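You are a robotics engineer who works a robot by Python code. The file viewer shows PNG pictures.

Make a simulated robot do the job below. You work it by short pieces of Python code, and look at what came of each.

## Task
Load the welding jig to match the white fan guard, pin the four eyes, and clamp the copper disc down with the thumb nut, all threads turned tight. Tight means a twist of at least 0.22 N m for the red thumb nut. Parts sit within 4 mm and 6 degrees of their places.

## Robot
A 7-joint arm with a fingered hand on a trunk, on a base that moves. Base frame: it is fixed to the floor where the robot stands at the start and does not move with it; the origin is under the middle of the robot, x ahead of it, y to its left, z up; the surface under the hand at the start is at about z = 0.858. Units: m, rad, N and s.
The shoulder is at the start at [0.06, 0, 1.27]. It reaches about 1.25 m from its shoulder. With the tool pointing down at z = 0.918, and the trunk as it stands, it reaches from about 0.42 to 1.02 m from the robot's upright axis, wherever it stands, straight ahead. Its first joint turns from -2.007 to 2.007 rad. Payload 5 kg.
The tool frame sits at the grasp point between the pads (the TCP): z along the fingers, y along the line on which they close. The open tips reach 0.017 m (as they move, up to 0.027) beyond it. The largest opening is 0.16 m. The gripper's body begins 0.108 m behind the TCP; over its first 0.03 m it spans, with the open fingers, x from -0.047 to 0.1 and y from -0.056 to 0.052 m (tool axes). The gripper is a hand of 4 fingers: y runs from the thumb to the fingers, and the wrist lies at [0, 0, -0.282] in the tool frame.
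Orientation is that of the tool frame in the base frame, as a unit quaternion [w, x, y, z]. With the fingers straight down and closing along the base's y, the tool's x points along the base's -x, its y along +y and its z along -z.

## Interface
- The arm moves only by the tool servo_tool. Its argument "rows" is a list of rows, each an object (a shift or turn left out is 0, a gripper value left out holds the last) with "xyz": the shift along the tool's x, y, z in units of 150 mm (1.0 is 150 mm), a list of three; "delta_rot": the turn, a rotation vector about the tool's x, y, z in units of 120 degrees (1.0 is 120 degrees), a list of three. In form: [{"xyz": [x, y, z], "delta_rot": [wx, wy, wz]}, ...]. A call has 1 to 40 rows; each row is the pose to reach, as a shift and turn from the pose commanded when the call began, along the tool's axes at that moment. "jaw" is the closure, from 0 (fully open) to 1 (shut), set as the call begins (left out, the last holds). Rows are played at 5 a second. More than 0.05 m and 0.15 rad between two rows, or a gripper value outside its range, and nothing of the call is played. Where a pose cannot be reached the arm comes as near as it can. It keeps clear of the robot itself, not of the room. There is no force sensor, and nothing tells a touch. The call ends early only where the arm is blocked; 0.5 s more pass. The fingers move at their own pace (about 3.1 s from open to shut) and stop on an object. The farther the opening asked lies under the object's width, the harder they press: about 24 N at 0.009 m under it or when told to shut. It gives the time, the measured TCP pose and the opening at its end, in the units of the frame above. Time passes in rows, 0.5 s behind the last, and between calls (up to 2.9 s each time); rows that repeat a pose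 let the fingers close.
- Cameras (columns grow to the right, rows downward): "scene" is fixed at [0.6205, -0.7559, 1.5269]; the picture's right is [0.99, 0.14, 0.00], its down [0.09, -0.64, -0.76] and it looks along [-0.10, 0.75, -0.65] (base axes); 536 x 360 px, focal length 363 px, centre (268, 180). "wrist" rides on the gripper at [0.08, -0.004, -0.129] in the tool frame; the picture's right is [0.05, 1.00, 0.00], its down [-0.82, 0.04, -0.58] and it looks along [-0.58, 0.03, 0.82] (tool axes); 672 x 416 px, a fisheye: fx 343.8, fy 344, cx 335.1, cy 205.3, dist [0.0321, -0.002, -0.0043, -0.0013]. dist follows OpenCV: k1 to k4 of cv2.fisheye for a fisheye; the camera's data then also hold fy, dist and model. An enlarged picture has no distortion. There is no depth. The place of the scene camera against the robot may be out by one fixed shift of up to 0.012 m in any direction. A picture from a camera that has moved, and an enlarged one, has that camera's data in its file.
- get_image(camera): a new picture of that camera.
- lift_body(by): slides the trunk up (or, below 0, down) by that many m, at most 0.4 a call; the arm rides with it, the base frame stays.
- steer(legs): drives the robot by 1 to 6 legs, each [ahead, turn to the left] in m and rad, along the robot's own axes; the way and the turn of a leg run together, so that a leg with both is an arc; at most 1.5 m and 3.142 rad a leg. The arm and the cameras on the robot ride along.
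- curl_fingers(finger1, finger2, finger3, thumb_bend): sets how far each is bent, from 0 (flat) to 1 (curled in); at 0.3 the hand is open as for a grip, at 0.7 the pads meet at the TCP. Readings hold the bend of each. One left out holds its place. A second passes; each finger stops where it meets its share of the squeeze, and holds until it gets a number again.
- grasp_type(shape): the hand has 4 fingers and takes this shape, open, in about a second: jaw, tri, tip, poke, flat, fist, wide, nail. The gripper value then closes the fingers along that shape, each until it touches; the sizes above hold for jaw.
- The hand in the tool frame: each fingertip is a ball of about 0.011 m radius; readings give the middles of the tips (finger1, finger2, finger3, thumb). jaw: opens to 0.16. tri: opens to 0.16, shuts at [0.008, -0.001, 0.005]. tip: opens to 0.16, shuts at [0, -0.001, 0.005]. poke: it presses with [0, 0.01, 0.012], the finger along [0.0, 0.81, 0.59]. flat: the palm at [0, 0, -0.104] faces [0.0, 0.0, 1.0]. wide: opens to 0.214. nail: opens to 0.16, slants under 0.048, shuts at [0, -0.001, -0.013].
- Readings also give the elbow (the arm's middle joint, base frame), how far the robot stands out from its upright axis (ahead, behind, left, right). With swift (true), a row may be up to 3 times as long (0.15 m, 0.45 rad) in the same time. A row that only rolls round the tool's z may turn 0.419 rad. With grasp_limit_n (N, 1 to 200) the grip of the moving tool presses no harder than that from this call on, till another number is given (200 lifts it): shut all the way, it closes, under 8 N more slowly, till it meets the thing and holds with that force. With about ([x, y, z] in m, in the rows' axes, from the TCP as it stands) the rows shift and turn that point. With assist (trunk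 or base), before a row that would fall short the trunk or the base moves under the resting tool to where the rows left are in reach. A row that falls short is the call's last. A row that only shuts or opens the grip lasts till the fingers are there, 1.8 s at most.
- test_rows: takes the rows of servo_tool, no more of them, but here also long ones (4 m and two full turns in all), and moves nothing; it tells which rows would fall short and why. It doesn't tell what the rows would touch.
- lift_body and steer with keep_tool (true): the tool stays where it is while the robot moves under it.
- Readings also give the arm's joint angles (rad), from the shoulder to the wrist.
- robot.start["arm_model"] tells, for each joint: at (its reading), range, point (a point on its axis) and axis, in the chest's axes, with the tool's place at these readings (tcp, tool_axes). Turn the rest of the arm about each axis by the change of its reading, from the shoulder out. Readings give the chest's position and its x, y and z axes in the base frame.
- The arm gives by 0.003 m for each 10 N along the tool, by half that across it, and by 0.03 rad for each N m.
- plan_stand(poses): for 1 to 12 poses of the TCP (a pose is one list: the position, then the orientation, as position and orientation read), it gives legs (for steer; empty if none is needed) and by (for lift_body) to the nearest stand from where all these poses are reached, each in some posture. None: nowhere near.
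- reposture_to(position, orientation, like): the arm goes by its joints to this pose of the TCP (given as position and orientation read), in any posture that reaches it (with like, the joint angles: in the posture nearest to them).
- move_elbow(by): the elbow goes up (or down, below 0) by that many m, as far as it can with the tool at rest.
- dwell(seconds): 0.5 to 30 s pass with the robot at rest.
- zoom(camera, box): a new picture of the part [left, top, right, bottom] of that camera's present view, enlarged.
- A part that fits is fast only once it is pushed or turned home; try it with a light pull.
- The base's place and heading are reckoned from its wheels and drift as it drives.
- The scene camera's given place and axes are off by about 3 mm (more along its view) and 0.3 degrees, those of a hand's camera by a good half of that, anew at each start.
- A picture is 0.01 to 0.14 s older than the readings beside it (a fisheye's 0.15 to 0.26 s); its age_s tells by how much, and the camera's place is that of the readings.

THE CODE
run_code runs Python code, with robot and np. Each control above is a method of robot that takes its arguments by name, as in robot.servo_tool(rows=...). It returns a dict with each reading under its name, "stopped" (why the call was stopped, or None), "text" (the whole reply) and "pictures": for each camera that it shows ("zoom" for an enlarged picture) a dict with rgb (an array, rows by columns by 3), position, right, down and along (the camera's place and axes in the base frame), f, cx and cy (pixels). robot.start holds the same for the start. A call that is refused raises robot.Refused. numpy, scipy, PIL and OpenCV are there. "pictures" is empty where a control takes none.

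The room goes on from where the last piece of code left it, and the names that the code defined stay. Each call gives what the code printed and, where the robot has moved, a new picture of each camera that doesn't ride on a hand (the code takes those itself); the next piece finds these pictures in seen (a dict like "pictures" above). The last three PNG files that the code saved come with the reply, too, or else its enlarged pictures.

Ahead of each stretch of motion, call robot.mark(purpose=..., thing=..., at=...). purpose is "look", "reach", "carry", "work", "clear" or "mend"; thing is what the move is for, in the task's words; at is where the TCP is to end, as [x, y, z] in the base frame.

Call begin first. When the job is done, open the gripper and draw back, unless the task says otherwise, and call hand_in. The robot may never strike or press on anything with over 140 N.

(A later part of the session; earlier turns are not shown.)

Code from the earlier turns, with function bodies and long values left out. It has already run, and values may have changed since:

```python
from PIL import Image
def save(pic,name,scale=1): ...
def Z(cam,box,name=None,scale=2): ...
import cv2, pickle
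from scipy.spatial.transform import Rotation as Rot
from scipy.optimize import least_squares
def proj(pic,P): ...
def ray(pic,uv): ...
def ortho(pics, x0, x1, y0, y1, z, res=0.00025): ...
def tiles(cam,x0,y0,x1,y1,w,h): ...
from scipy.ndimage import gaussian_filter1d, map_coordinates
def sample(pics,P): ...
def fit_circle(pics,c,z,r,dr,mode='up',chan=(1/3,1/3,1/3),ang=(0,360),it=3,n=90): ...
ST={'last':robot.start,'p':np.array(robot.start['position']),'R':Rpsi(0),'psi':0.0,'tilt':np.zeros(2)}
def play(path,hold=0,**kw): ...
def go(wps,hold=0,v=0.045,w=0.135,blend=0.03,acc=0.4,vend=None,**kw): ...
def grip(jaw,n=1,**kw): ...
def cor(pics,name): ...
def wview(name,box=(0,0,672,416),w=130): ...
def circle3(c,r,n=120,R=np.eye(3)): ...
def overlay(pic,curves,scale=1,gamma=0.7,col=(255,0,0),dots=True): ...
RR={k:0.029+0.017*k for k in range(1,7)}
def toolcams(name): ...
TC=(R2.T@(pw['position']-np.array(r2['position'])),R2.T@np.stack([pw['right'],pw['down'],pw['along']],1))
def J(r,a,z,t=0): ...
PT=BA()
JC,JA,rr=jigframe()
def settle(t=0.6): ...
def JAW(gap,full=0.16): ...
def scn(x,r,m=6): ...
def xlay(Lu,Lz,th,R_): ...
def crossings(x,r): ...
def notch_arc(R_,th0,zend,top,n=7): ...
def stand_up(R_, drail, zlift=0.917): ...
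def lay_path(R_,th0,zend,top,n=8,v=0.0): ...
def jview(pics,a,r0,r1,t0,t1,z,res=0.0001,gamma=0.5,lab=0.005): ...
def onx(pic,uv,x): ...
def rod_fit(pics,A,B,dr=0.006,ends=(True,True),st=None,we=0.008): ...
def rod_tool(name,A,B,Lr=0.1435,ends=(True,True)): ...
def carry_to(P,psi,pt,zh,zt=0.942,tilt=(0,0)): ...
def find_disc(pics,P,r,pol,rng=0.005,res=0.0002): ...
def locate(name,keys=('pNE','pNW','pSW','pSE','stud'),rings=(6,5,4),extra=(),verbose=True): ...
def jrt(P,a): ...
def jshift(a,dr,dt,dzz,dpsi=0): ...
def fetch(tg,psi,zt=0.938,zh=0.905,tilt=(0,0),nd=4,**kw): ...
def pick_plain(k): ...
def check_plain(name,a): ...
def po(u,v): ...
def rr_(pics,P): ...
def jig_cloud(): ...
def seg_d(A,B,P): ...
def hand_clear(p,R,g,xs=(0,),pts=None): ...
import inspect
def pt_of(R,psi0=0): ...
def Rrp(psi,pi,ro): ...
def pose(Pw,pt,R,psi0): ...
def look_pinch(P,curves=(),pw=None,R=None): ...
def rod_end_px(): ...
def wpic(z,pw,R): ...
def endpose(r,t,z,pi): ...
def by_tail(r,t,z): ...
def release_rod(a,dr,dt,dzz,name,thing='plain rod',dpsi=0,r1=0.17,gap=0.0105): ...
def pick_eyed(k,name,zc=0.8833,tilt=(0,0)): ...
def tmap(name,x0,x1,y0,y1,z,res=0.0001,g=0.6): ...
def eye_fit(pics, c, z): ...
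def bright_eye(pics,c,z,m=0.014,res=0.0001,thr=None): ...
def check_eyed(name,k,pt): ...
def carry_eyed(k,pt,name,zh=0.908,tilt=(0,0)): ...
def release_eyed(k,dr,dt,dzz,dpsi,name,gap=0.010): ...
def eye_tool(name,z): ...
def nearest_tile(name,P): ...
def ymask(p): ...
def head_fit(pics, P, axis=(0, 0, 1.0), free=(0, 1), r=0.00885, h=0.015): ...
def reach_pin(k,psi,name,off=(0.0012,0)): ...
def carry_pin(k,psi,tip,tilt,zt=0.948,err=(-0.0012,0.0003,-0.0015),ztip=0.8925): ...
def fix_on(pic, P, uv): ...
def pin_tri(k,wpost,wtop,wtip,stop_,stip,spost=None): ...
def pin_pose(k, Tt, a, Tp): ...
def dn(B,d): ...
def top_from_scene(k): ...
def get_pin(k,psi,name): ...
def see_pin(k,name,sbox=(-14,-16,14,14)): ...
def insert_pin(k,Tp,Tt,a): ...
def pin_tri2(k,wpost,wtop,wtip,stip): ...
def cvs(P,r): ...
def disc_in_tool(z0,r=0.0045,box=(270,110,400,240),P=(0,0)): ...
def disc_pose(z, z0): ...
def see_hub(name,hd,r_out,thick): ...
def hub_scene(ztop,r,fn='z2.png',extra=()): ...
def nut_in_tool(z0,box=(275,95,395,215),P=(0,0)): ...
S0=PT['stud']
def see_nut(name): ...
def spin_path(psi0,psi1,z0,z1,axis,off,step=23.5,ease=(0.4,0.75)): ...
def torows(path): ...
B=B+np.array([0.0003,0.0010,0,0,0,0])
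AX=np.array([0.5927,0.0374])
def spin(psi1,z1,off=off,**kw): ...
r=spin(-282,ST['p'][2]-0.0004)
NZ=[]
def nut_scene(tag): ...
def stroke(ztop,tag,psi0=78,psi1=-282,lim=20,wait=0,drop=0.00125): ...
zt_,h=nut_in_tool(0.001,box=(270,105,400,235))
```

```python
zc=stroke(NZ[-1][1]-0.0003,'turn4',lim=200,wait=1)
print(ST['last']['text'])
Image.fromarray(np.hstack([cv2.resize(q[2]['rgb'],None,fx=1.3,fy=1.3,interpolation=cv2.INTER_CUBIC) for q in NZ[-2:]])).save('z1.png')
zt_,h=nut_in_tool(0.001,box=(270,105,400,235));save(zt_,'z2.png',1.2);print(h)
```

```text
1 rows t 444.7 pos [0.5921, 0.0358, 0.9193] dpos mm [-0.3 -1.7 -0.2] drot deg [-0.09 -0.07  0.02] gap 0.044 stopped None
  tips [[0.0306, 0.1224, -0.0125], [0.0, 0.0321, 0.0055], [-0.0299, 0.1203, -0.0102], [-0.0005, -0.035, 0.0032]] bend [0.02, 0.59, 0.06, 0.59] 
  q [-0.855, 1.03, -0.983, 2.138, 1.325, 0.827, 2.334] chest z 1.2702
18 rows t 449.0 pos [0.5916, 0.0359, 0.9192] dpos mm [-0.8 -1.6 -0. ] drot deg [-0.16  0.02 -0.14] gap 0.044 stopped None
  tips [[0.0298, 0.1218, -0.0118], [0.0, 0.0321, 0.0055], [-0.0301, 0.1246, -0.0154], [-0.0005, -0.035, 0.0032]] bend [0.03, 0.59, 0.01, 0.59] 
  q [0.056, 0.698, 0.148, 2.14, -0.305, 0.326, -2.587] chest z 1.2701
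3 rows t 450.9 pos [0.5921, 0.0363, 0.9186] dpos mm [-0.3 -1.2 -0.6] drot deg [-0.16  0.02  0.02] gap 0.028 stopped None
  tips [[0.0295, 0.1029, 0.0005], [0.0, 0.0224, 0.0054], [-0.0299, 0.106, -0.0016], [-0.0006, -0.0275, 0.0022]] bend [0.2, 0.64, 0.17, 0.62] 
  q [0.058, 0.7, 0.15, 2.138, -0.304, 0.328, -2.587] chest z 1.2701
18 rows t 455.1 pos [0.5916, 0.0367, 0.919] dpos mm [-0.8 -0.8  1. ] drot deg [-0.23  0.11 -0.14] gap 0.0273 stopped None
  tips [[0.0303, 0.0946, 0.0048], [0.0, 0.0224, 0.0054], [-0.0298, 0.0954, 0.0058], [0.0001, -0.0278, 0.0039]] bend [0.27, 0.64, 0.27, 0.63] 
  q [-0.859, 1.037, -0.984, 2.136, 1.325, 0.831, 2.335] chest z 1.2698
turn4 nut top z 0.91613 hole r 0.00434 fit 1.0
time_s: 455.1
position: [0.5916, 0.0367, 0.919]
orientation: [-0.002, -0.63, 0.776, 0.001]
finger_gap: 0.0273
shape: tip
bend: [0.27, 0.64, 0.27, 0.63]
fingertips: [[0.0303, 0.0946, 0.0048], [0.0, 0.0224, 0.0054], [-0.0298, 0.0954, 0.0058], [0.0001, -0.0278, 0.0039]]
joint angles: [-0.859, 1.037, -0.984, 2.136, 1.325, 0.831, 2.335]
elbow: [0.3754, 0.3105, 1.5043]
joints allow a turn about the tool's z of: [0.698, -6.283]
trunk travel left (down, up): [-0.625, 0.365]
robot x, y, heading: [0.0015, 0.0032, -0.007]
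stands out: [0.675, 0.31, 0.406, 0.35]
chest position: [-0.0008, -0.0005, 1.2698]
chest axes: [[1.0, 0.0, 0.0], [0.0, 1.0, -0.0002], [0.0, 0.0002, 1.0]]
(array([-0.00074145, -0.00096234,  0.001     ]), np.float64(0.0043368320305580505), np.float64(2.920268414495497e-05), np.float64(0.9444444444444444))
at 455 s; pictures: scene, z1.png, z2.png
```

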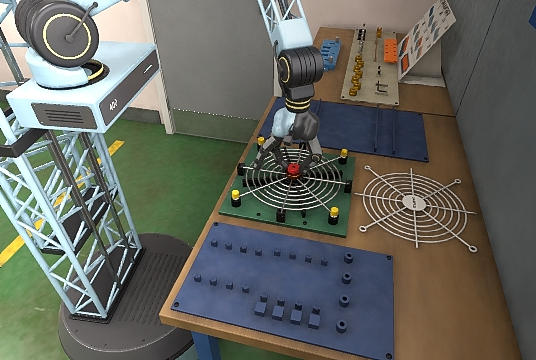

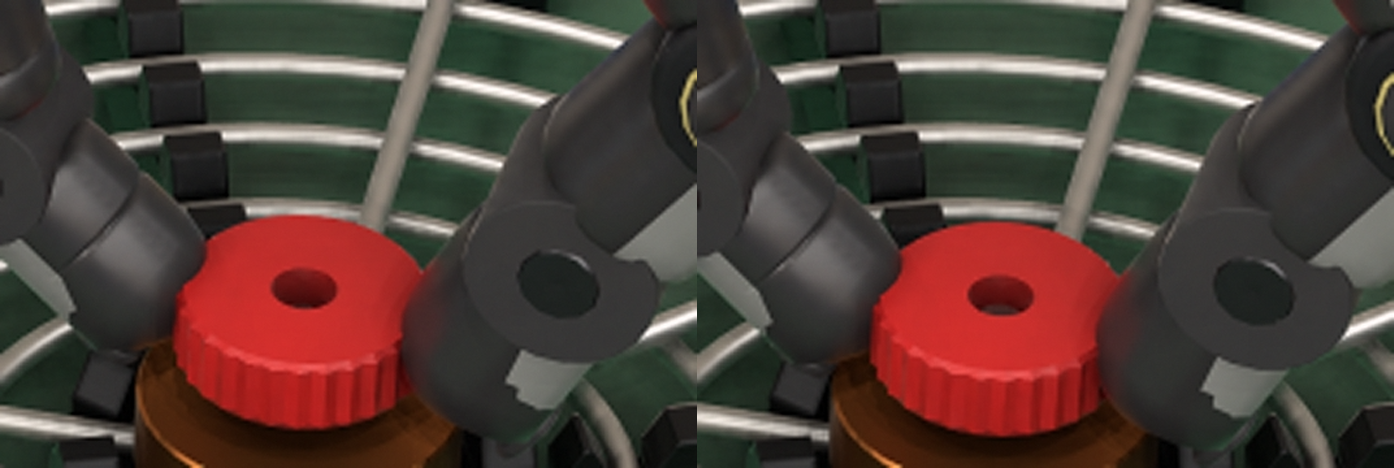

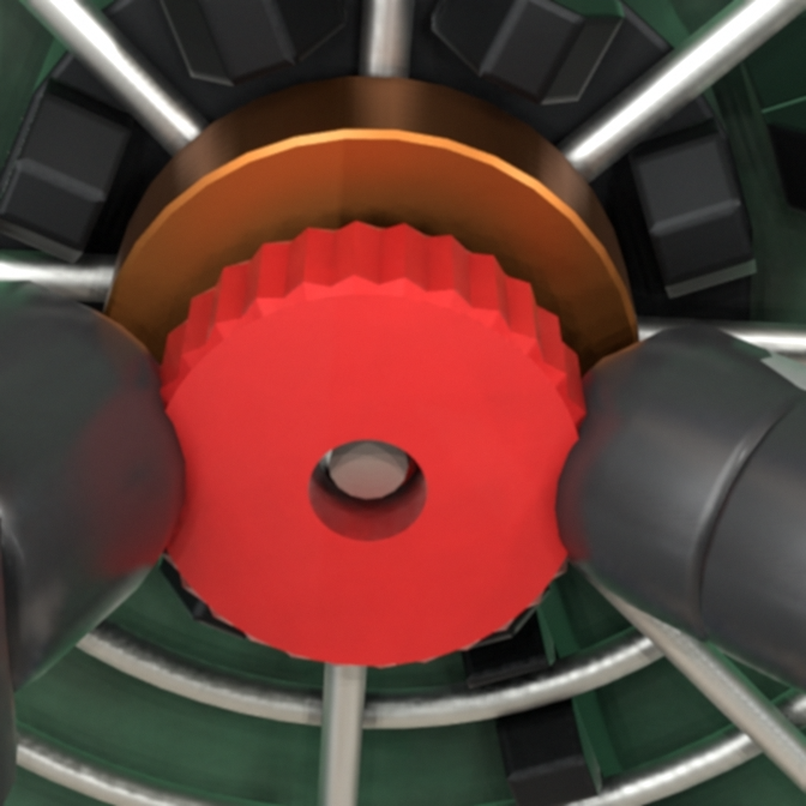

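```python
def knurl(pic,c,zlo,zhi,a0,a1,r=0.0166,n=600):
    an=np.radians(np.linspace(a0,a1,n));zz=np.linspace(zhi,zlo,40)
    P=np.stack(np.broadcast_arrays(c[0]+r*np.cos(an)[None],c[1]+r*np.sin(an)[None],zz[:,None]),-1);return np.degrees(an),np.nan_to_num(sample([pic],P))
def phase(an,I,N):
    g=I[...,0].mean(0);g=g-gaussian_filter1d(g,60);w=np.hanning(len(g));c=(g*w*np.exp(-1j*N*np.radians(an))).sum();return -np.degrees(np.angle(c))/N,abs(c)/w.sum()
an,I=knurl(NZ[-1][2],S0,NZ[-1][1]-0.009,NZ[-1][1]-0.003,-130,-50);print([(N,np.round(phase(an,I,N),2).tolist()) for N in (24,26,28,29,30,31,32,36)])
settle(0.5)
nut_scene('turn4b');w0,h0=nut_in_tool(0.001,box=(270,105,400,235))
spin(-312,ST['p'][2]-0.0001,off=np.array([0,-0.0003]))
print(ST['last']['text'])
nut_scene('+30 at once');settle(0.5)
nut_scene('+30');w1,h1=nut_in_tool(0.001,box=(270,105,400,235))
Image.fromarray(np.hstack([w0['rgb'],w1['rgb']])).save('z2.png')
Image.fromarray(np.hstack([cv2.resize(q[2]['rgb'],None,fx=1.3,fy=1.3,interpolation=cv2.INTER_CUBIC) for q in (NZ[-3],NZ[-1])])).save('z1.png')
```

```text
[(24, [2.26, 3.15]), (26, [-4.5, 3.77]), (28, [2.92, 3.43]), (29, [0.26, 3.07]), (30, [-2.06, 2.83]), (31, [-4.2, 2.83]), (32, [4.93, 3.01]), (36, [-4.81, 2.56])]
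settled t 455.6 pos [0.5916, 0.0366, 0.919] dpos mm [-0.8 -0.9  1. ] drot deg [-0.31  0.2  -0.23] gap 0.0273 stopped None
  tips [[0.0303, 0.0946, 0.0048], [0.0, 0.0224, 0.0054], [-0.0298, 0.0954, 0.0058], [0.0001, -0.0278, 0.0039]] bend [0.27, 0.64, 0.27, 0.63] 
  q [-0.857, 1.037, -0.983, 2.136, 1.323, 0.831, 2.332] chest z 1.2696
turn4b nut top z 0.91612 hole r 0.00435 fit 1.0
3 rows t 456.7 pos [0.5916, 0.0369, 0.919] dpos mm [-0.9 -0.7  1.1] drot deg [-0.3   0.12 -0.52] gap 0.0273 stopped None
  tips [[0.0303, 0.0946, 0.0048], [0.0, 0.0224, 0.0054], [-0.0298, 0.0954, 0.0058], [0.0001, -0.0278, 0.0039]] bend [0.27, 0.64, 0.27, 0.63] 
  q [-0.885, 1.077, -1.026, 2.136, 1.363, 0.881, 2.833] chest z 1.2704
time_s: 456.7
position: [0.5916, 0.0369, 0.919]
orientation: [-0.002, -0.411, 0.912, 0.002]
finger_gap: 0.0273
shape: tip
bend: [0.27, 0.64, 0.27, 0.63]
fingertips: [[0.0303, 0.0946, 0.0048], [0.0, 0.0224, 0.0054], [-0.0298, 0.0954, 0.0058], [0.0001, -0.0278, 0.0039]]
joint angles: [-0.885, 1.077, -1.026, 2.136, 1.363, 0.881, 2.833]
elbow: [0.3764, 0.3236, 1.4876]
joints allow a turn about the tool's z of: [0.175, -6.283]
trunk travel left (down, up): [-0.625, 0.365]
robot x, y, heading: [0.0015, 0.0032, -0.007]
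stands out: [0.663, 0.31, 0.42, 0.35]
chest position: [-0.0007, 0.0001, 1.2704]
chest axes: [[1.0, 0.0001, 0.0001], [-0.0001, 1.0, -0.0001], [-0.0001, 0.0001, 1.0]]
+30 at once nut top z 0.91608 hole r 0.00434 fit 1.0
settled t 457.2 pos [0.5915, 0.0368, 0.919] dpos mm [-1.  -0.8  1.1] drot deg [-0.3   0.12 -0.52] gap 0.0273 stopped None
  tips [[0.0303, 0.0946, 0.0048], [0.0, 0.0224, 0.0054], [-0.0298, 0.0954, 0.0058], [0.0001, -0.0278, 0.0039]] bend [0.27, 0.64, 0.27, 0.63] 
  q [-0.883, 1.077, -1.026, 2.136, 1.363, 0.881, 2.829] chest z 1.2703
+30 nut top z 0.91608 hole r 0.00434 fit 1.0
at 457 s; pictures: scene, z2.png, z1.png
```

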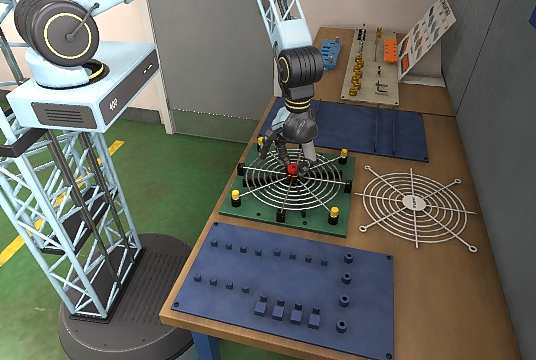

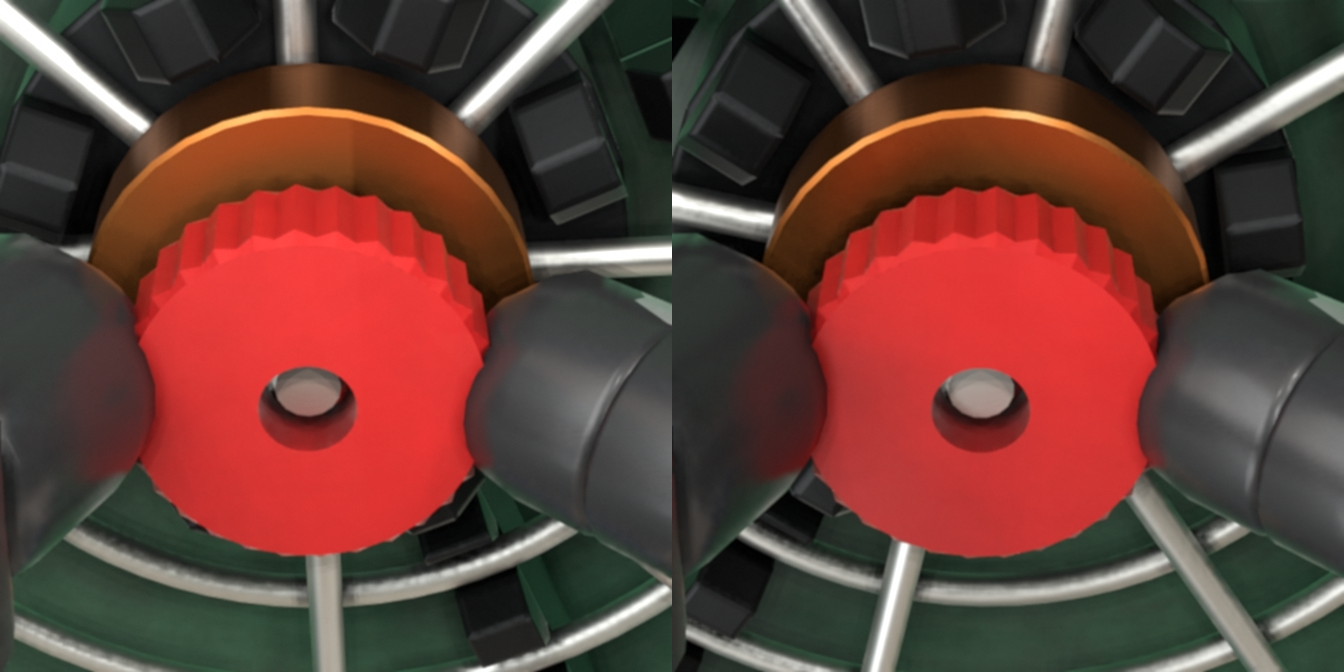

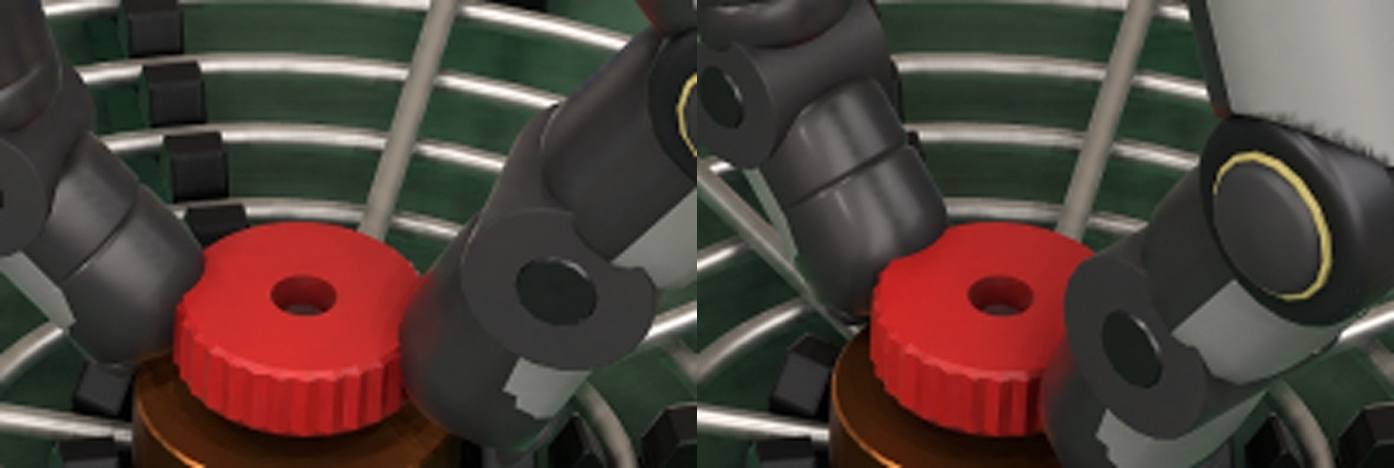

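```python
def wtiles(): return toolcams(tiles('wrist',120,0,560,416,110,110))
def plan_img(T,pw,Rw,z=0.8863,res=0.0002,m=0.15):
    P=[dict(p,position=pw+Rw@TC[0],right=Rw@TC[1][:,0],down=Rw@TC[1][:,1],along=Rw@TC[1][:,2]) for p in T]
    return ortho(P,S0[0]-m,S0[0]+m,S0[1]-m,S0[1]+m,z,res),P
def yaw_of(T,tag):
    # hand yaw from the straight rods seen by the wrist camera, less the commanded yaw
    pw=ST['p']+np.array([-0.0013,-0.0003,-0.001]);im,P=plan_img(T,pw,ST['R']);res={}
    for a in range(0,360,45):
        st=np.array([r for r in np.arange(0.003,0.105,0.001) if min(abs(r+0.035-RR[k]) for k in RR)>0.0045])
        import io,contextlib
        with contextlib.redirect_stdout(io.StringIO()): A,B,n=rod_fit(P,J(0.035,a,0.8863),J(0.14,a,0.8863),ends=(False,False),st=st)
        if n>=25: res[a]=(jrt(A,a)[1],jrt(B,a)[1],np.degrees(np.arctan2(*(B-A)[1::-1]))-JA-a,n)
    print(tag,{a:(round((v[2]+180)%360-180,3),v[3]) for a,v in res.items()});return res,im
TA=wtiles();ra,ima=yaw_of(TA,'loaded');qa=ST['last']['joint angles'];rda=ST['last']
robot.mark(purpose='work',thing='thumb nut',at=list(ST['p']))
grip(JAW(0.044),1);settle(0.5)
TB=wtiles();rb,imb=yaw_of(TB,'free')
print({a:round(ra[a][2]-rb[a][2],3) for a in ra if a in rb})
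nut_scene('free');Image.fromarray(np.hstack([ima,imb])[::2,::2]).save('z1.png')
```

```text
loaded {45: (np.float64(-0.42), 46), 90: (np.float64(-0.387), 47), 180: (np.float64(0.3), 46), 315: (np.float64(-0.594), 31)}
1 rows t 458.9 pos [0.5921, 0.0363, 0.9181] dpos mm [-0.4 -1.3  0.2] drot deg [-0.15  0.06 -0.05] gap 0.0457 stopped None
  tips [[0.0299, 0.1244, -0.0149], [-0.0002, 0.0332, 0.0061], [-0.0306, 0.1253, -0.0145], [0.0002, -0.0355, 0.0038]] bend [0.01, 0.59, 0.01, 0.59] 
  q [-0.883, 1.077, -1.026, 2.138, 1.367, 0.88, 2.836] chest z 1.2703
settled t 459.4 pos [0.5921, 0.0363, 0.9181] dpos mm [-0.4 -1.3  0.2] drot deg [-0.15  0.06 -0.05] gap 0.0457 stopped None
  tips [[0.0299, 0.1244, -0.0149], [-0.0002, 0.0332, 0.0061], [-0.0302, 0.1237, -0.0147], [0.0002, -0.0355, 0.0038]] bend [0.01, 0.59, 0.02, 0.59] 
  q [-0.883, 1.077, -1.026, 2.138, 1.367, 0.88, 2.836] chest z 1.2703
free {45: (np.float64(0.105), 45), 90: (np.float64(0.127), 48), 180: (np.float64(0.775), 46), 315: (np.float64(-0.137), 32)}
{45: np.float64(-0.525), 90: np.float64(-0.514), 180: np.float64(-0.475), 315: np.float64(-0.457)}
free nut top z 0.91602 hole r 0.00434 fit 1.0
at 459 s; pictures: scene, z1.png
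```

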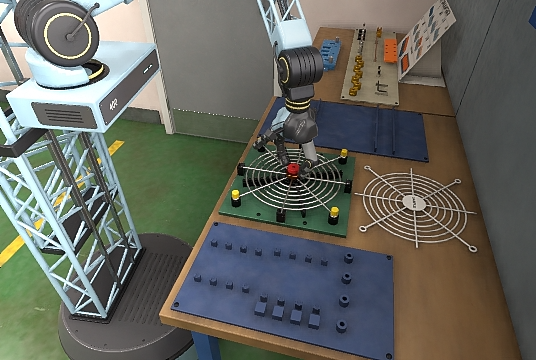

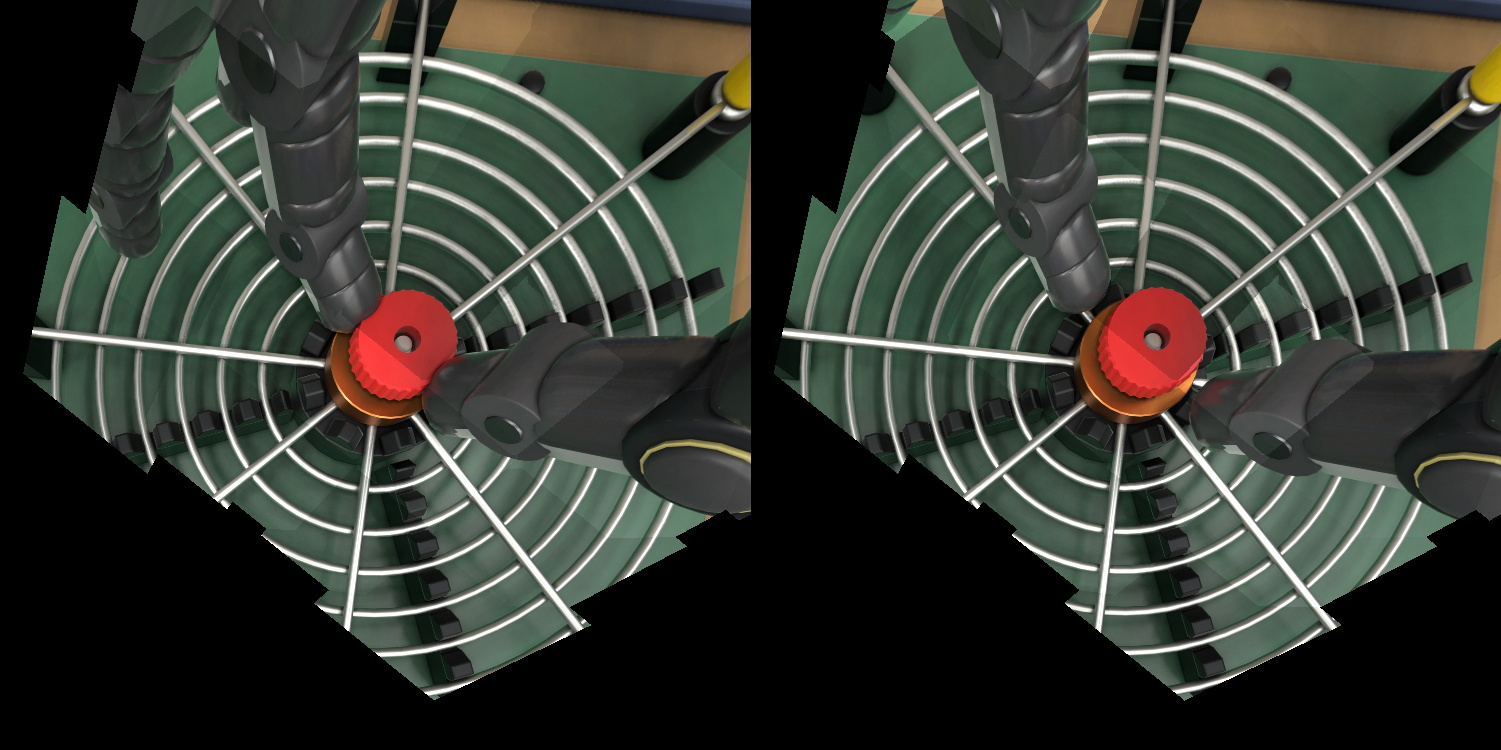

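```python
o0=np.array([0,-0.0003])
spin(-250,0.9170,off=o0)
r=grip(1.0,4,grasp_limit_n=200)
if r['finger_gap']>0.0285: settle(0.5)
za=nut_scene('regrip')
spin(-300,0.9170,off=o0)
rd1=ST['last'];settle(0.5)
TA=wtiles();ra,ima=yaw_of(TA,'loaded');zb=nut_scene('nipped')
robot.mark(purpose='clear',thing='thumb nut',at=[AX[0],AX[1],0.917])
grip(JAW(0.046),1);settle(0.5)
TB=wtiles();rb,imb=yaw_of(TB,'free')
d=[ra[a][2]-rb[a][2] for a in ra if a in rb];print(np.round(d,3),'twist N m',round(-np.radians(np.mean(d))/0.03,3))
zc=nut_scene('free2')
ims=[]
for q in NZ[-7:]:
    an,I=knurl(q[2],S0,0.9161-0.009,0.9161-0.002,-135,-75);ims.append(np.clip(I*1.3,0,255).astype(np.uint8));print(q[0],end='; ')
Image.fromarray(cv2.resize(np.vstack(ims),None,fx=1.8,fy=2.5)).save('z1.png')
Image.fromarray(np.hstack([cv2.resize(q['rgb'],None,fx=1.3,fy=1.3,interpolation=cv2.INTER_CUBIC) for q in (za,zc)])).save('z2.png')
```

```text
5 rows t 461.0 pos [0.5928, 0.0372, 0.9179] dpos mm [ 0.4 -0.1  0.9] drot deg [-0.03  0.16  0.05] gap 0.0457 stopped None
  tips [[0.0299, 0.1244, -0.0149], [-0.0002, 0.0332, 0.0061], [-0.0302, 0.1237, -0.0147], [0.0002, -0.0355, 0.0038]] bend [0.01, 0.59, 0.02, 0.59] 
  q [-0.822, 0.993, -0.93, 2.138, 1.292, 0.771, 1.791] chest z 1.2707
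4 rows t 463.0 pos [0.5931, 0.0371, 0.9174] dpos mm [ 0.7 -0.2  0.4] drot deg [-0.03  0.16 -0.2 ] gap 0.03 stopped None
  tips [[0.0304, 0.1051, -0.0009], [0.0006, 0.0246, 0.0049], [-0.0305, 0.1055, -0.0011], [0.0, -0.0264, 0.0039]] bend [0.18, 0.64, 0.18, 0.63] 
  q [-0.82, 0.993, -0.929, 2.138, 1.293, 0.771, 1.787] chest z 1.2707
settled t 463.5 pos [0.5931, 0.0371, 0.9174] dpos mm [ 0.7 -0.2  0.4] drot deg [-0.03  0.16 -0.2 ] gap 0.03 stopped None
  tips [[0.0298, 0.099, 0.0035], [0.0006, 0.0246, 0.0049], [-0.0302, 0.0968, 0.004], [0.0, -0.0264, 0.0039]] bend [0.23, 0.64, 0.25, 0.63] 
  q [-0.82, 0.993, -0.929, 2.138, 1.293, 0.771, 1.787] chest z 1.2707
regrip nut top z 0.91609 hole r 0.00435 fit 1.0
4 rows t 464.8 pos [0.5911, 0.034, 0.9171] dpos mm [-1.3 -3.5  0.1] drot deg [-0.07  0.36 -0.57] gap 0.0292 stopped None
  tips [[0.0298, 0.099, 0.0035], [0.0006, 0.0246, 0.0049], [-0.03, 0.0949, 0.0043], [0.0004, -0.0263, 0.0037]] bend [0.23, 0.64, 0.27, 0.63] 
  q [-0.876, 1.061, -1.012, 2.14, 1.347, 0.857, 2.627] chest z 1.2697
settled t 465.3 pos [0.5911, 0.034, 0.917] dpos mm [-1.3 -3.5  0. ] drot deg [-0.19  0.55 -0.57] gap 0.0292 stopped None
  tips [[0.0298, 0.099, 0.0035], [0.0006, 0.0246, 0.0049], [-0.03, 0.0949, 0.0043], [0.0004, -0.0263, 0.0037]] bend [0.23, 0.64, 0.27, 0.63] 
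  q [-0.874, 1.061, -1.012, 2.14, 1.347, 0.857, 2.625] chest z 1.2697
loaded {45: (np.float64(-0.37), 46), 90: (np.float64(-0.51), 45), 315: (np.float64(-0.878), 30)}
nipped nut top z 0.9161 hole r 0.00435 fit 1.0
1 rows t 467.1 pos [0.5928, 0.0382, 0.9176] dpos mm [0.4 0.6 0.6] drot deg [ 0.04  0.16 -0.26] gap 0.046 stopped None
  tips [[0.0299, 0.124, -0.0142], [0.0001, 0.0337, 0.0073], [-0.0298, 0.1227, -0.0132], [0.0004, -0.0358, 0.004]] bend [0.02, 0.58, 0.02, 0.58] 
  q [-0.878, 1.061, -1.011, 2.136, 1.349, 0.859, 2.634] chest z 1.2697
settled t 467.6 pos [0.5928, 0.0382, 0.9176] dpos mm [0.4 0.6 0.6] drot deg [ 0.04  0.16 -0.26] gap 0.046 stopped None
  tips [[0.0301, 0.1242, -0.0149], [0.0001, 0.0337, 0.0073], [-0.0293, 0.1212, -0.0127], [0.0004, -0.0358, 0.004]] bend [0.02, 0.58, 0.02, 0.58] 
  q [-0.878, 1.061, -1.011, 2.136, 1.349, 0.859, 2.634] chest z 1.2697
free {45: (np.float64(-0.042), 42), 90: (np.float64(-0.159), 44), 180: (np.float64(0.577), 46), 315: (np.float64(-0.499), 27)}
[-0.329 -0.352 -0.379] twist N m 0.205
free2 nut top z 0.91602 hole r 0.00434 fit 1.0
turn4b; +30 at once; +30; free; regrip; nipped; free2;
at 468 s; pictures: scene, z1.png, z2.png
```

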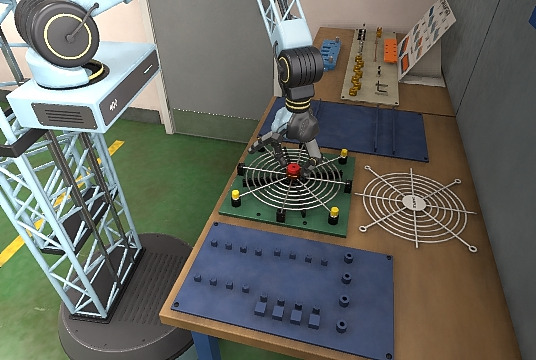

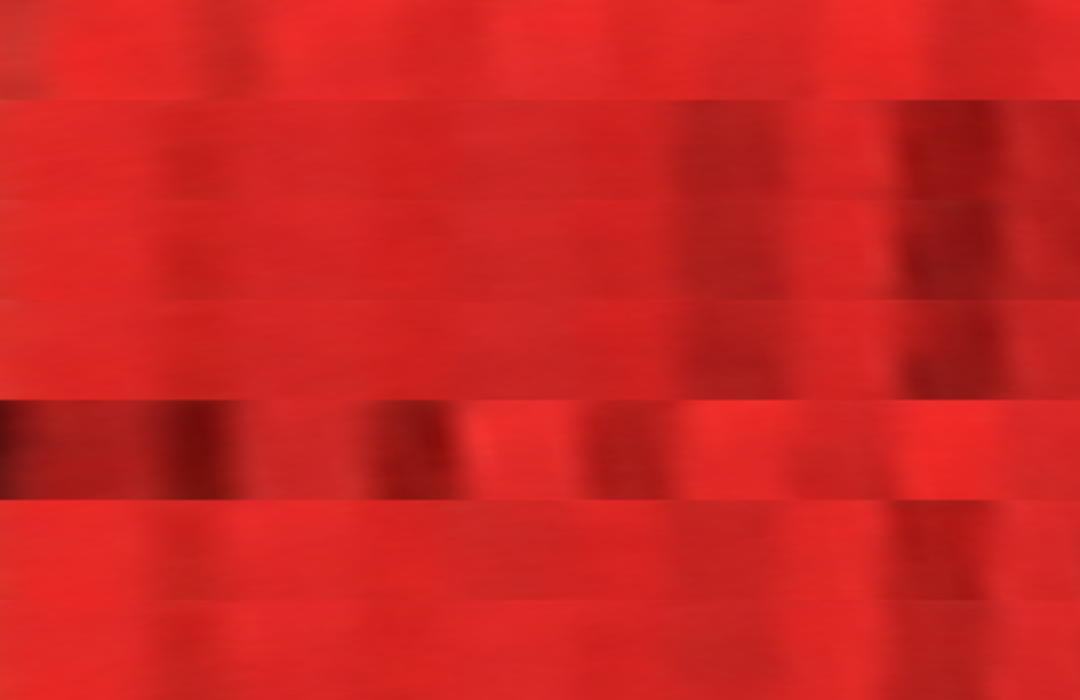

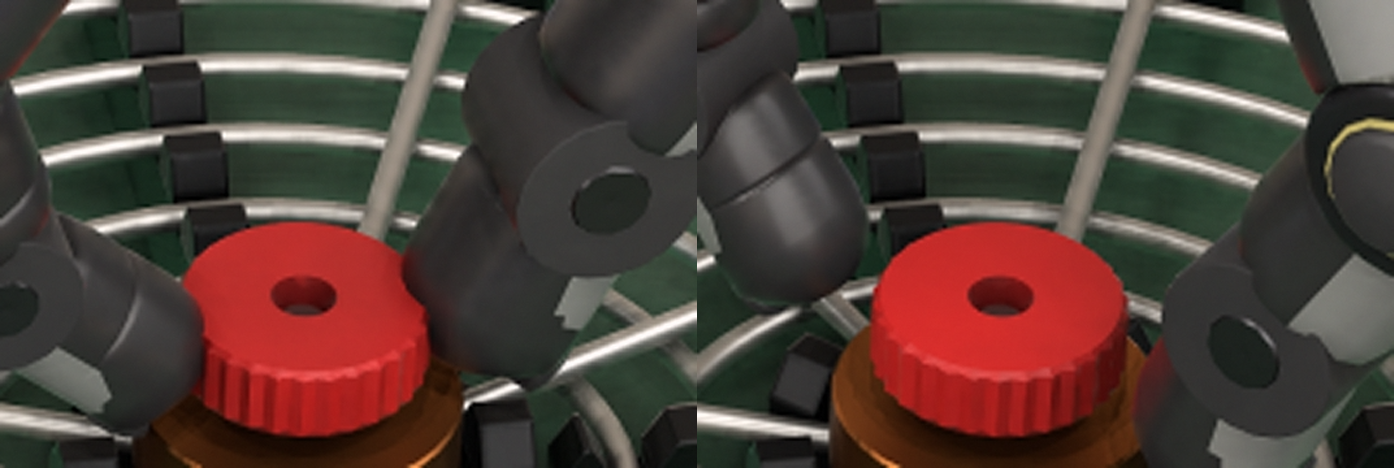

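```python
def rel_pose(TA,TB):
    # rigid motion of the camera between two tile sets, from the jig's plane
    pw=ST['p']+np.array([-0.0013,-0.0003,-0.001]);res=0.0002;m=0.17
    ia,Pa=plan_img(TA,pw,ST['R'],0.8835,res,m);ib,Pb=plan_img(TB,pw,ST['R'],0.8835,res,m)
    ga,gb=[cv2.GaussianBlur(cv2.cvtColor(i,cv2.COLOR_RGB2GRAY),(0,0),1.5) for i in (ia,ib)]
    n=ga.shape[0];Y,X=np.mgrid[:n,:n];Pw=np.stack([S0[0]-m+X*res,S0[1]+m-Y*res],-1);r=np.linalg.norm(Pw-S0[:2],axis=-1)
    ok=cv2.erode(((ga>0)&(gb>0)).astype(np.uint8),np.ones((41,41)))>0
    mask=(ok&(r>0.04)&(r<0.14)&(cv2.dilate((ga>170).astype(np.uint8),np.ones((9,9)))>0)).astype(np.uint8)
    pa=cv2.goodFeaturesToTrack(ga,400,0.05,20,mask=mask,blockSize=15);pb,st,er=cv2.calcOpticalFlowPyrLK(ga,gb,pa,None,winSize=(41,41),maxLevel=3)
    pa,pb=pa[st[:,0]==1,0],pb[st[:,0]==1,0];W=lambda p:np.c_[S0[0]-m+p[:,0]*res,S0[1]+m-p[:,1]*res,np.full(len(p),0.8835)]
    C=Pa[0]['position'];Da=W(pa)-C;Qb=W(pb)
    def f(x):
        Rc=Rot.from_rotvec(x[3:]);o=pw+x[:3]+Rc.apply(C-pw);d=Rc.apply(Da);H=o+d*((0.8835-o[2])/d[:,2])[:,None];return (H-Qb)[:,:2].ravel()*1e3
    s=least_squares(f,np.zeros(6),loss='cauchy',f_scale=0.08,x_scale=0.001);print(len(pa),'pts, med res',np.median(abs(s.fun)).round(3),'loaded-free: mm',np.round(s.x[:3]*1e3,2),'deg',np.round(np.degrees(s.x[3:]),3));return s.x
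x2=rel_pose(TA,TB)
am=robot.start['arm_model'];print(am)
```

```text
Traceback (most recent call last):
  File "code151", line 15, in <module>
    x2=rel_pose(TA,TB)
  File "code151", line 8, in rel_pose
    mask=(ok&(r>0.04)&(r<0.14)&(cv2.dilate((ga>170).astype(np.uint8),np.ones((9,9)))>0)).astype(np.uint8)
          ~~^^~~~~~~~
ValueError: operands could not be broadcast together with shapes (1700,1701) (1700,1700)
at 468 s; pictures: none, as the robot has not moved
```

```python
src=inspect.getsource(rel_pose).replace("n=ga.shape[0];Y,X=np.mgrid[:n,:n]","Y,X=np.mgrid[:ga.shape[0],:ga.shape[1]]");exec(src)
x2=rel_pose(TA,TB)
am=robot.start['arm_model'];print(am)
```

```text
67 pts, med res 0.047 loaded-free: mm [-1.68 -3.14 -0.19] deg [-0.123  0.113  0.334]
{'at': [0.35221, 0.38135, 0.41452, 1.97414, -0.20403, 0.82624, -1.39609], 'range': [[-1.95477, 1.95477], [-0.31416, 2.70526], [-2.56563, 2.56563], [0.03491, 2.56563], [-2.86234, 2.86234], [-2.00713, 2.00713], [-3.00197, 3.00197]], 'point': [[0.0599, -0.0001, -0.0999], [0.0599, -0.0001, 0.0001], [0.1122, -0.0193, 0.1391], [0.2747, -0.0605, 0.4487], [0.4112, -0.0452, 0.3799], [0.6381, -0.0049, 0.1676], [0.6381, -0.0048, 0.0976]], 'axis': [[0.0001, 0.0, -1.0], [0.345, 0.9386, 0.0001], [0.3492, -0.1284, 0.9282], [-0.0352, 0.9881, 0.1499], [0.7242, 0.1286, -0.6775], [-0.174, 0.9848, 0.001], [0.0, 0.001, -1.0]], 'slides': [False, False, False, False, False, False, False], 'tcp': [0.6381, -0.0046, -0.1141], 'tool_axes': [[-1.0, -0.0001, 0.0], [-0.0001, 1.0, 0.001], [0.0, 0.001, -1.0]]}
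at 468 s; pictures: none, as the robot has not moved
```

```python
p0=ST['p'].copy();robot.mark(purpose='clear',thing='thumb nut',at=[0.53,0.037,1.10])
go([(p0[0],p0[1],0.99,-300),(0.53,0.037,1.10,-276)],blend=0.05,jaw=0.0,v=0.03,acc=0.3)
settle(0.6)
Tl=cor(tiles('scene',215,135,375,245,48,32),'S')
cv=[circle3(np.r_[JC[:2],0.8823],RR[k],int(RR[k]*900)) for k in range(1,7)]+[np.linspace(J(0.03,a,0.8863),J(0.1556 if a%90==0 else 0.165,a,0.8863),16) for a in range(0,360,45)]
z=cor([Z('scene',[212,132,362,236])],'S')[0];Image.fromarray(overlay(z,cv,2.6,0.8)).save('z1.png')
f=wview('W90',w=110);save(f,'w.png',1.8)
s=robot.get_image(camera='scene')['pictures']['scene'];ims=[]
for k in ('pNW','pNE','pSW','pSE'):
    u=proj(s,PT[k]+[0,0,0.006]);zz=cor([Z('scene',[int(u[0]-10),int(u[1]-10),int(u[0]+10),int(u[1]+10)])],'S')[0]
    im=overlay(zz,[circle3(PT[k],0.0128,40),circle3(PT[k]+[0,0,0.023],0.007,24)],1,0.8);h,w=im.shape[:2];ims.append(im[:,w//2-h//2+20:w//2+h//2-20])
Image.fromarray(np.hstack(ims)).save('z2.png')
```

```text
9 rows t 470.0 pos [0.5309, 0.036, 1.101] dpos mm [ 0.9 -1.   1. ] drot deg [-0.01 -0.16  0.  ] gap 0.159 stopped None
  tips [[0.0302, 0.1247, -0.0149], [0.0007, 0.0901, 0.0062], [-0.0293, 0.1212, -0.0127], [-0.0003, -0.092, 0.004]] bend [0.02, 0.3, 0.02, 0.31] 
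  q [-1.143, 0.724, -1.342, 2.272, 0.939, 0.93, 2.435] chest z 1.2701
settled t 470.6 pos [0.5307, 0.0358, 1.101] dpos mm [ 0.7 -1.2  1. ] drot deg [-0.01 -0.16  0.  ] gap 0.1598 stopped None
  tips [[0.0302, 0.1247, -0.0149], [0.0007, 0.0901, 0.0062], [-0.0293, 0.1212, -0.0127], [0.0006, -0.0935, 0.0036]] bend [0.02, 0.3, 0.02, 0.3] 
  q [-1.141, 0.724, -1.342, 2.272, 0.939, 0.932, 2.436] chest z 1.2701
W90 35 mount vs reading [ 0.0789 -0.0034 -0.1294] vs cmd [ 0.0804 -0.0042 -0.1302]
at 471 s; pictures: scene, z1.png, w.png, z2.png
```

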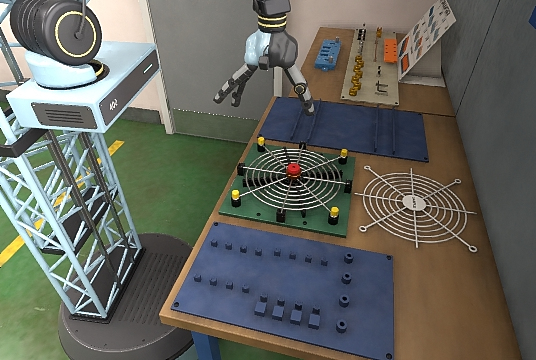

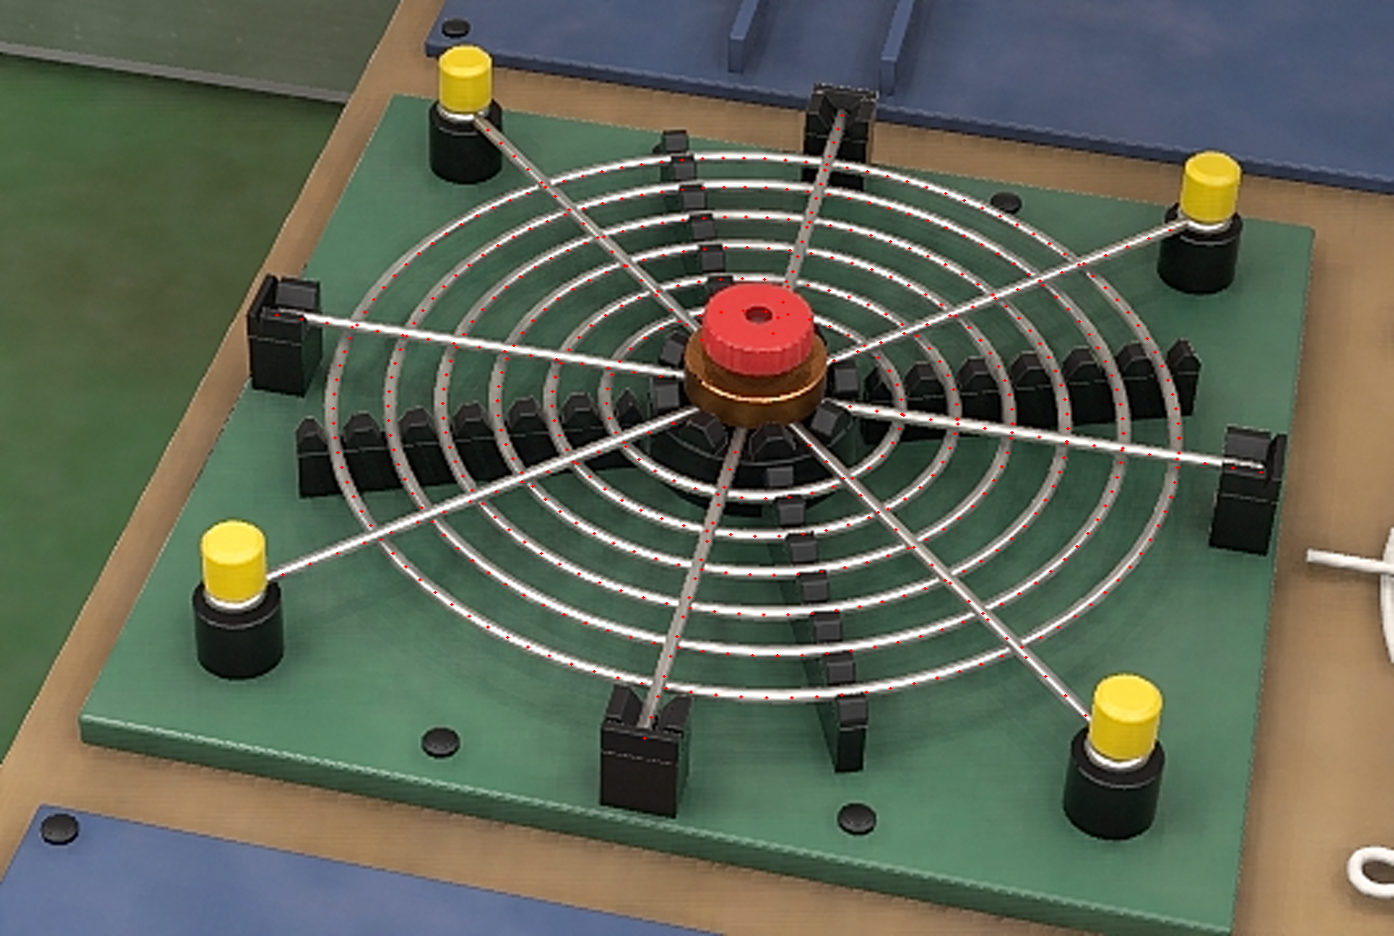

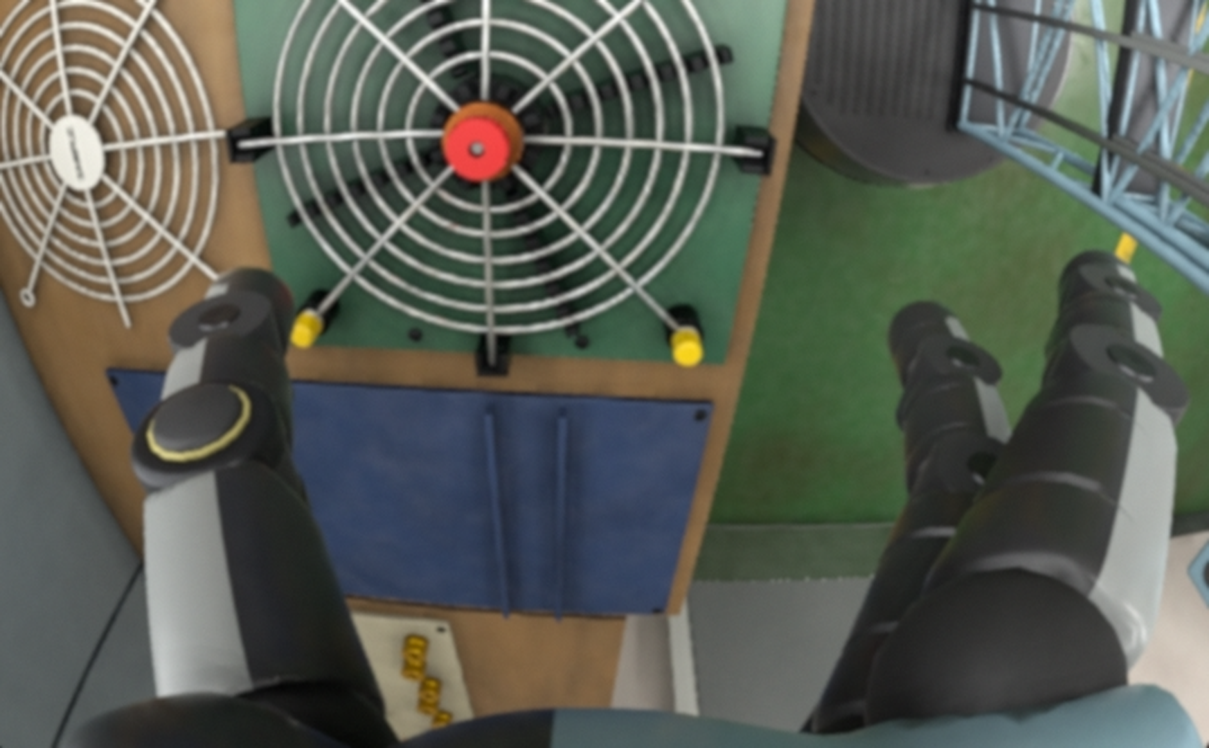

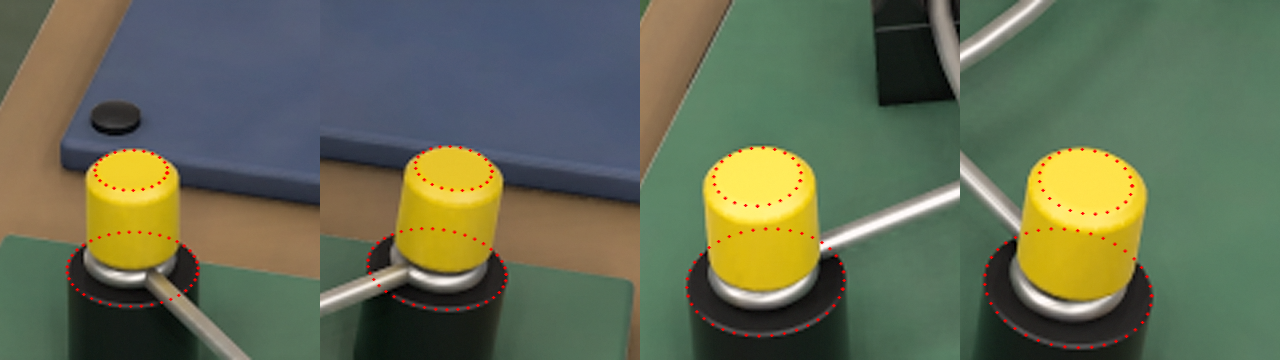

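```python
s0=robot.start['pictures']['scene']['rgb'];s=robot.get_image(camera='scene')['pictures']['scene']
Image.fromarray(cv2.resize(np.hstack([s0,s['rgb']]),None,fx=1.3,fy=1.3,interpolation=cv2.INTER_CUBIC)).save('z1.png')
z=Z('scene',[345,155,490,260]);save(z,'z2.png',2.2)
g0,g1=[cv2.cvtColor(i[160:256,358:484],cv2.COLOR_RGB2GRAY).astype(np.float32) for i in (s0,s['rgb'])];print('sample guard shift px',cv2.phaseCorrelate(g0,g1))
```

```text
sample guard shift px ((-0.004118833530867505, -0.0028752046474380677), 0.9845946648080522)
at 471 s; pictures: z1.png, z2.png
```

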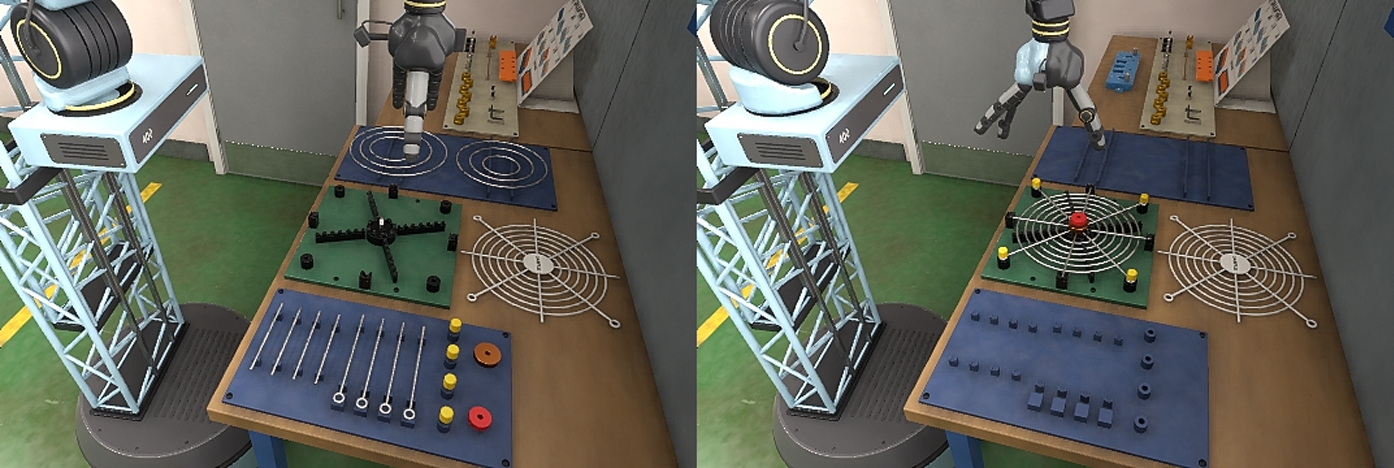

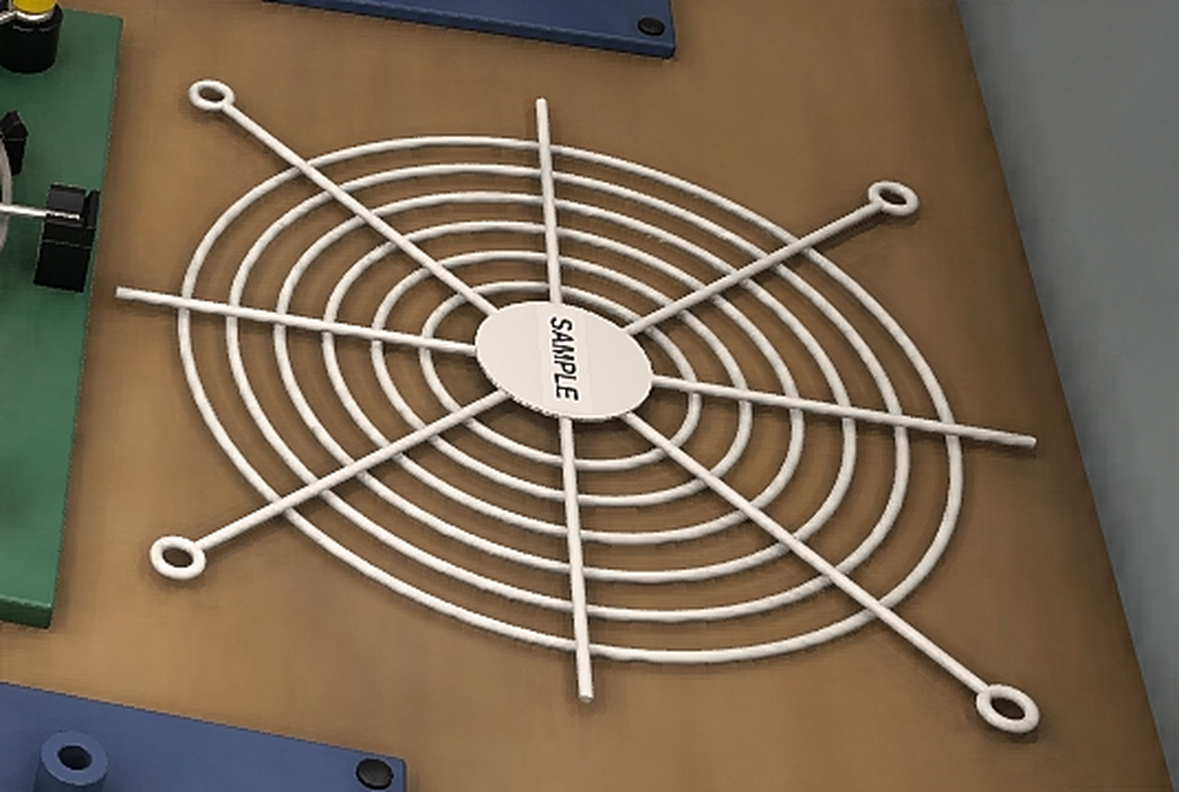

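```python
from PIL import Image
r = robot.get_image(camera="scene")
p = r["pictures"]["scene"]
Image.fromarray(np.asarray(p["rgb"]).astype(np.uint8)).resize((1072,720), Image.LANCZOS).save("final_scene.png")
r2 = robot.get_image(camera="wrist")
p2 = r2["pictures"]["wrist"]
Image.fromarray(np.asarray(p2["rgb"]).astype(np.uint8)).resize((1344,832), Image.LANCZOS).save("final_wrist.png")
def proj(p, X):
    d = np.array(X)-np.array(p["position"])
    z = d@np.array(p["along"])
    return p["cx"]+p["f"]*(d@np.array(p["right"]))/z, p["cy"]+p["f"]*(d@np.array(p["down"]))/z
print(r["text"][:1200])
u,v = proj(p,[0.62,0.03,0.88])
print(u,v)
box=[int(max(0,u-110)),int(max(0,v-75)),int(min(536,u+110)),int(min(360,v+75))]
z = robot.zoom(camera="scene", box=box)
Image.fromarray(np.asarray(z["pictures"]["zoom"]["rgb"]).astype(np.uint8)).save("final_zoom.png")
```

```text
taken
306.18195173548884 175.69630922994358
at 471 s; pictures: final_scene.png, final_wrist.png, final_zoom.png
```

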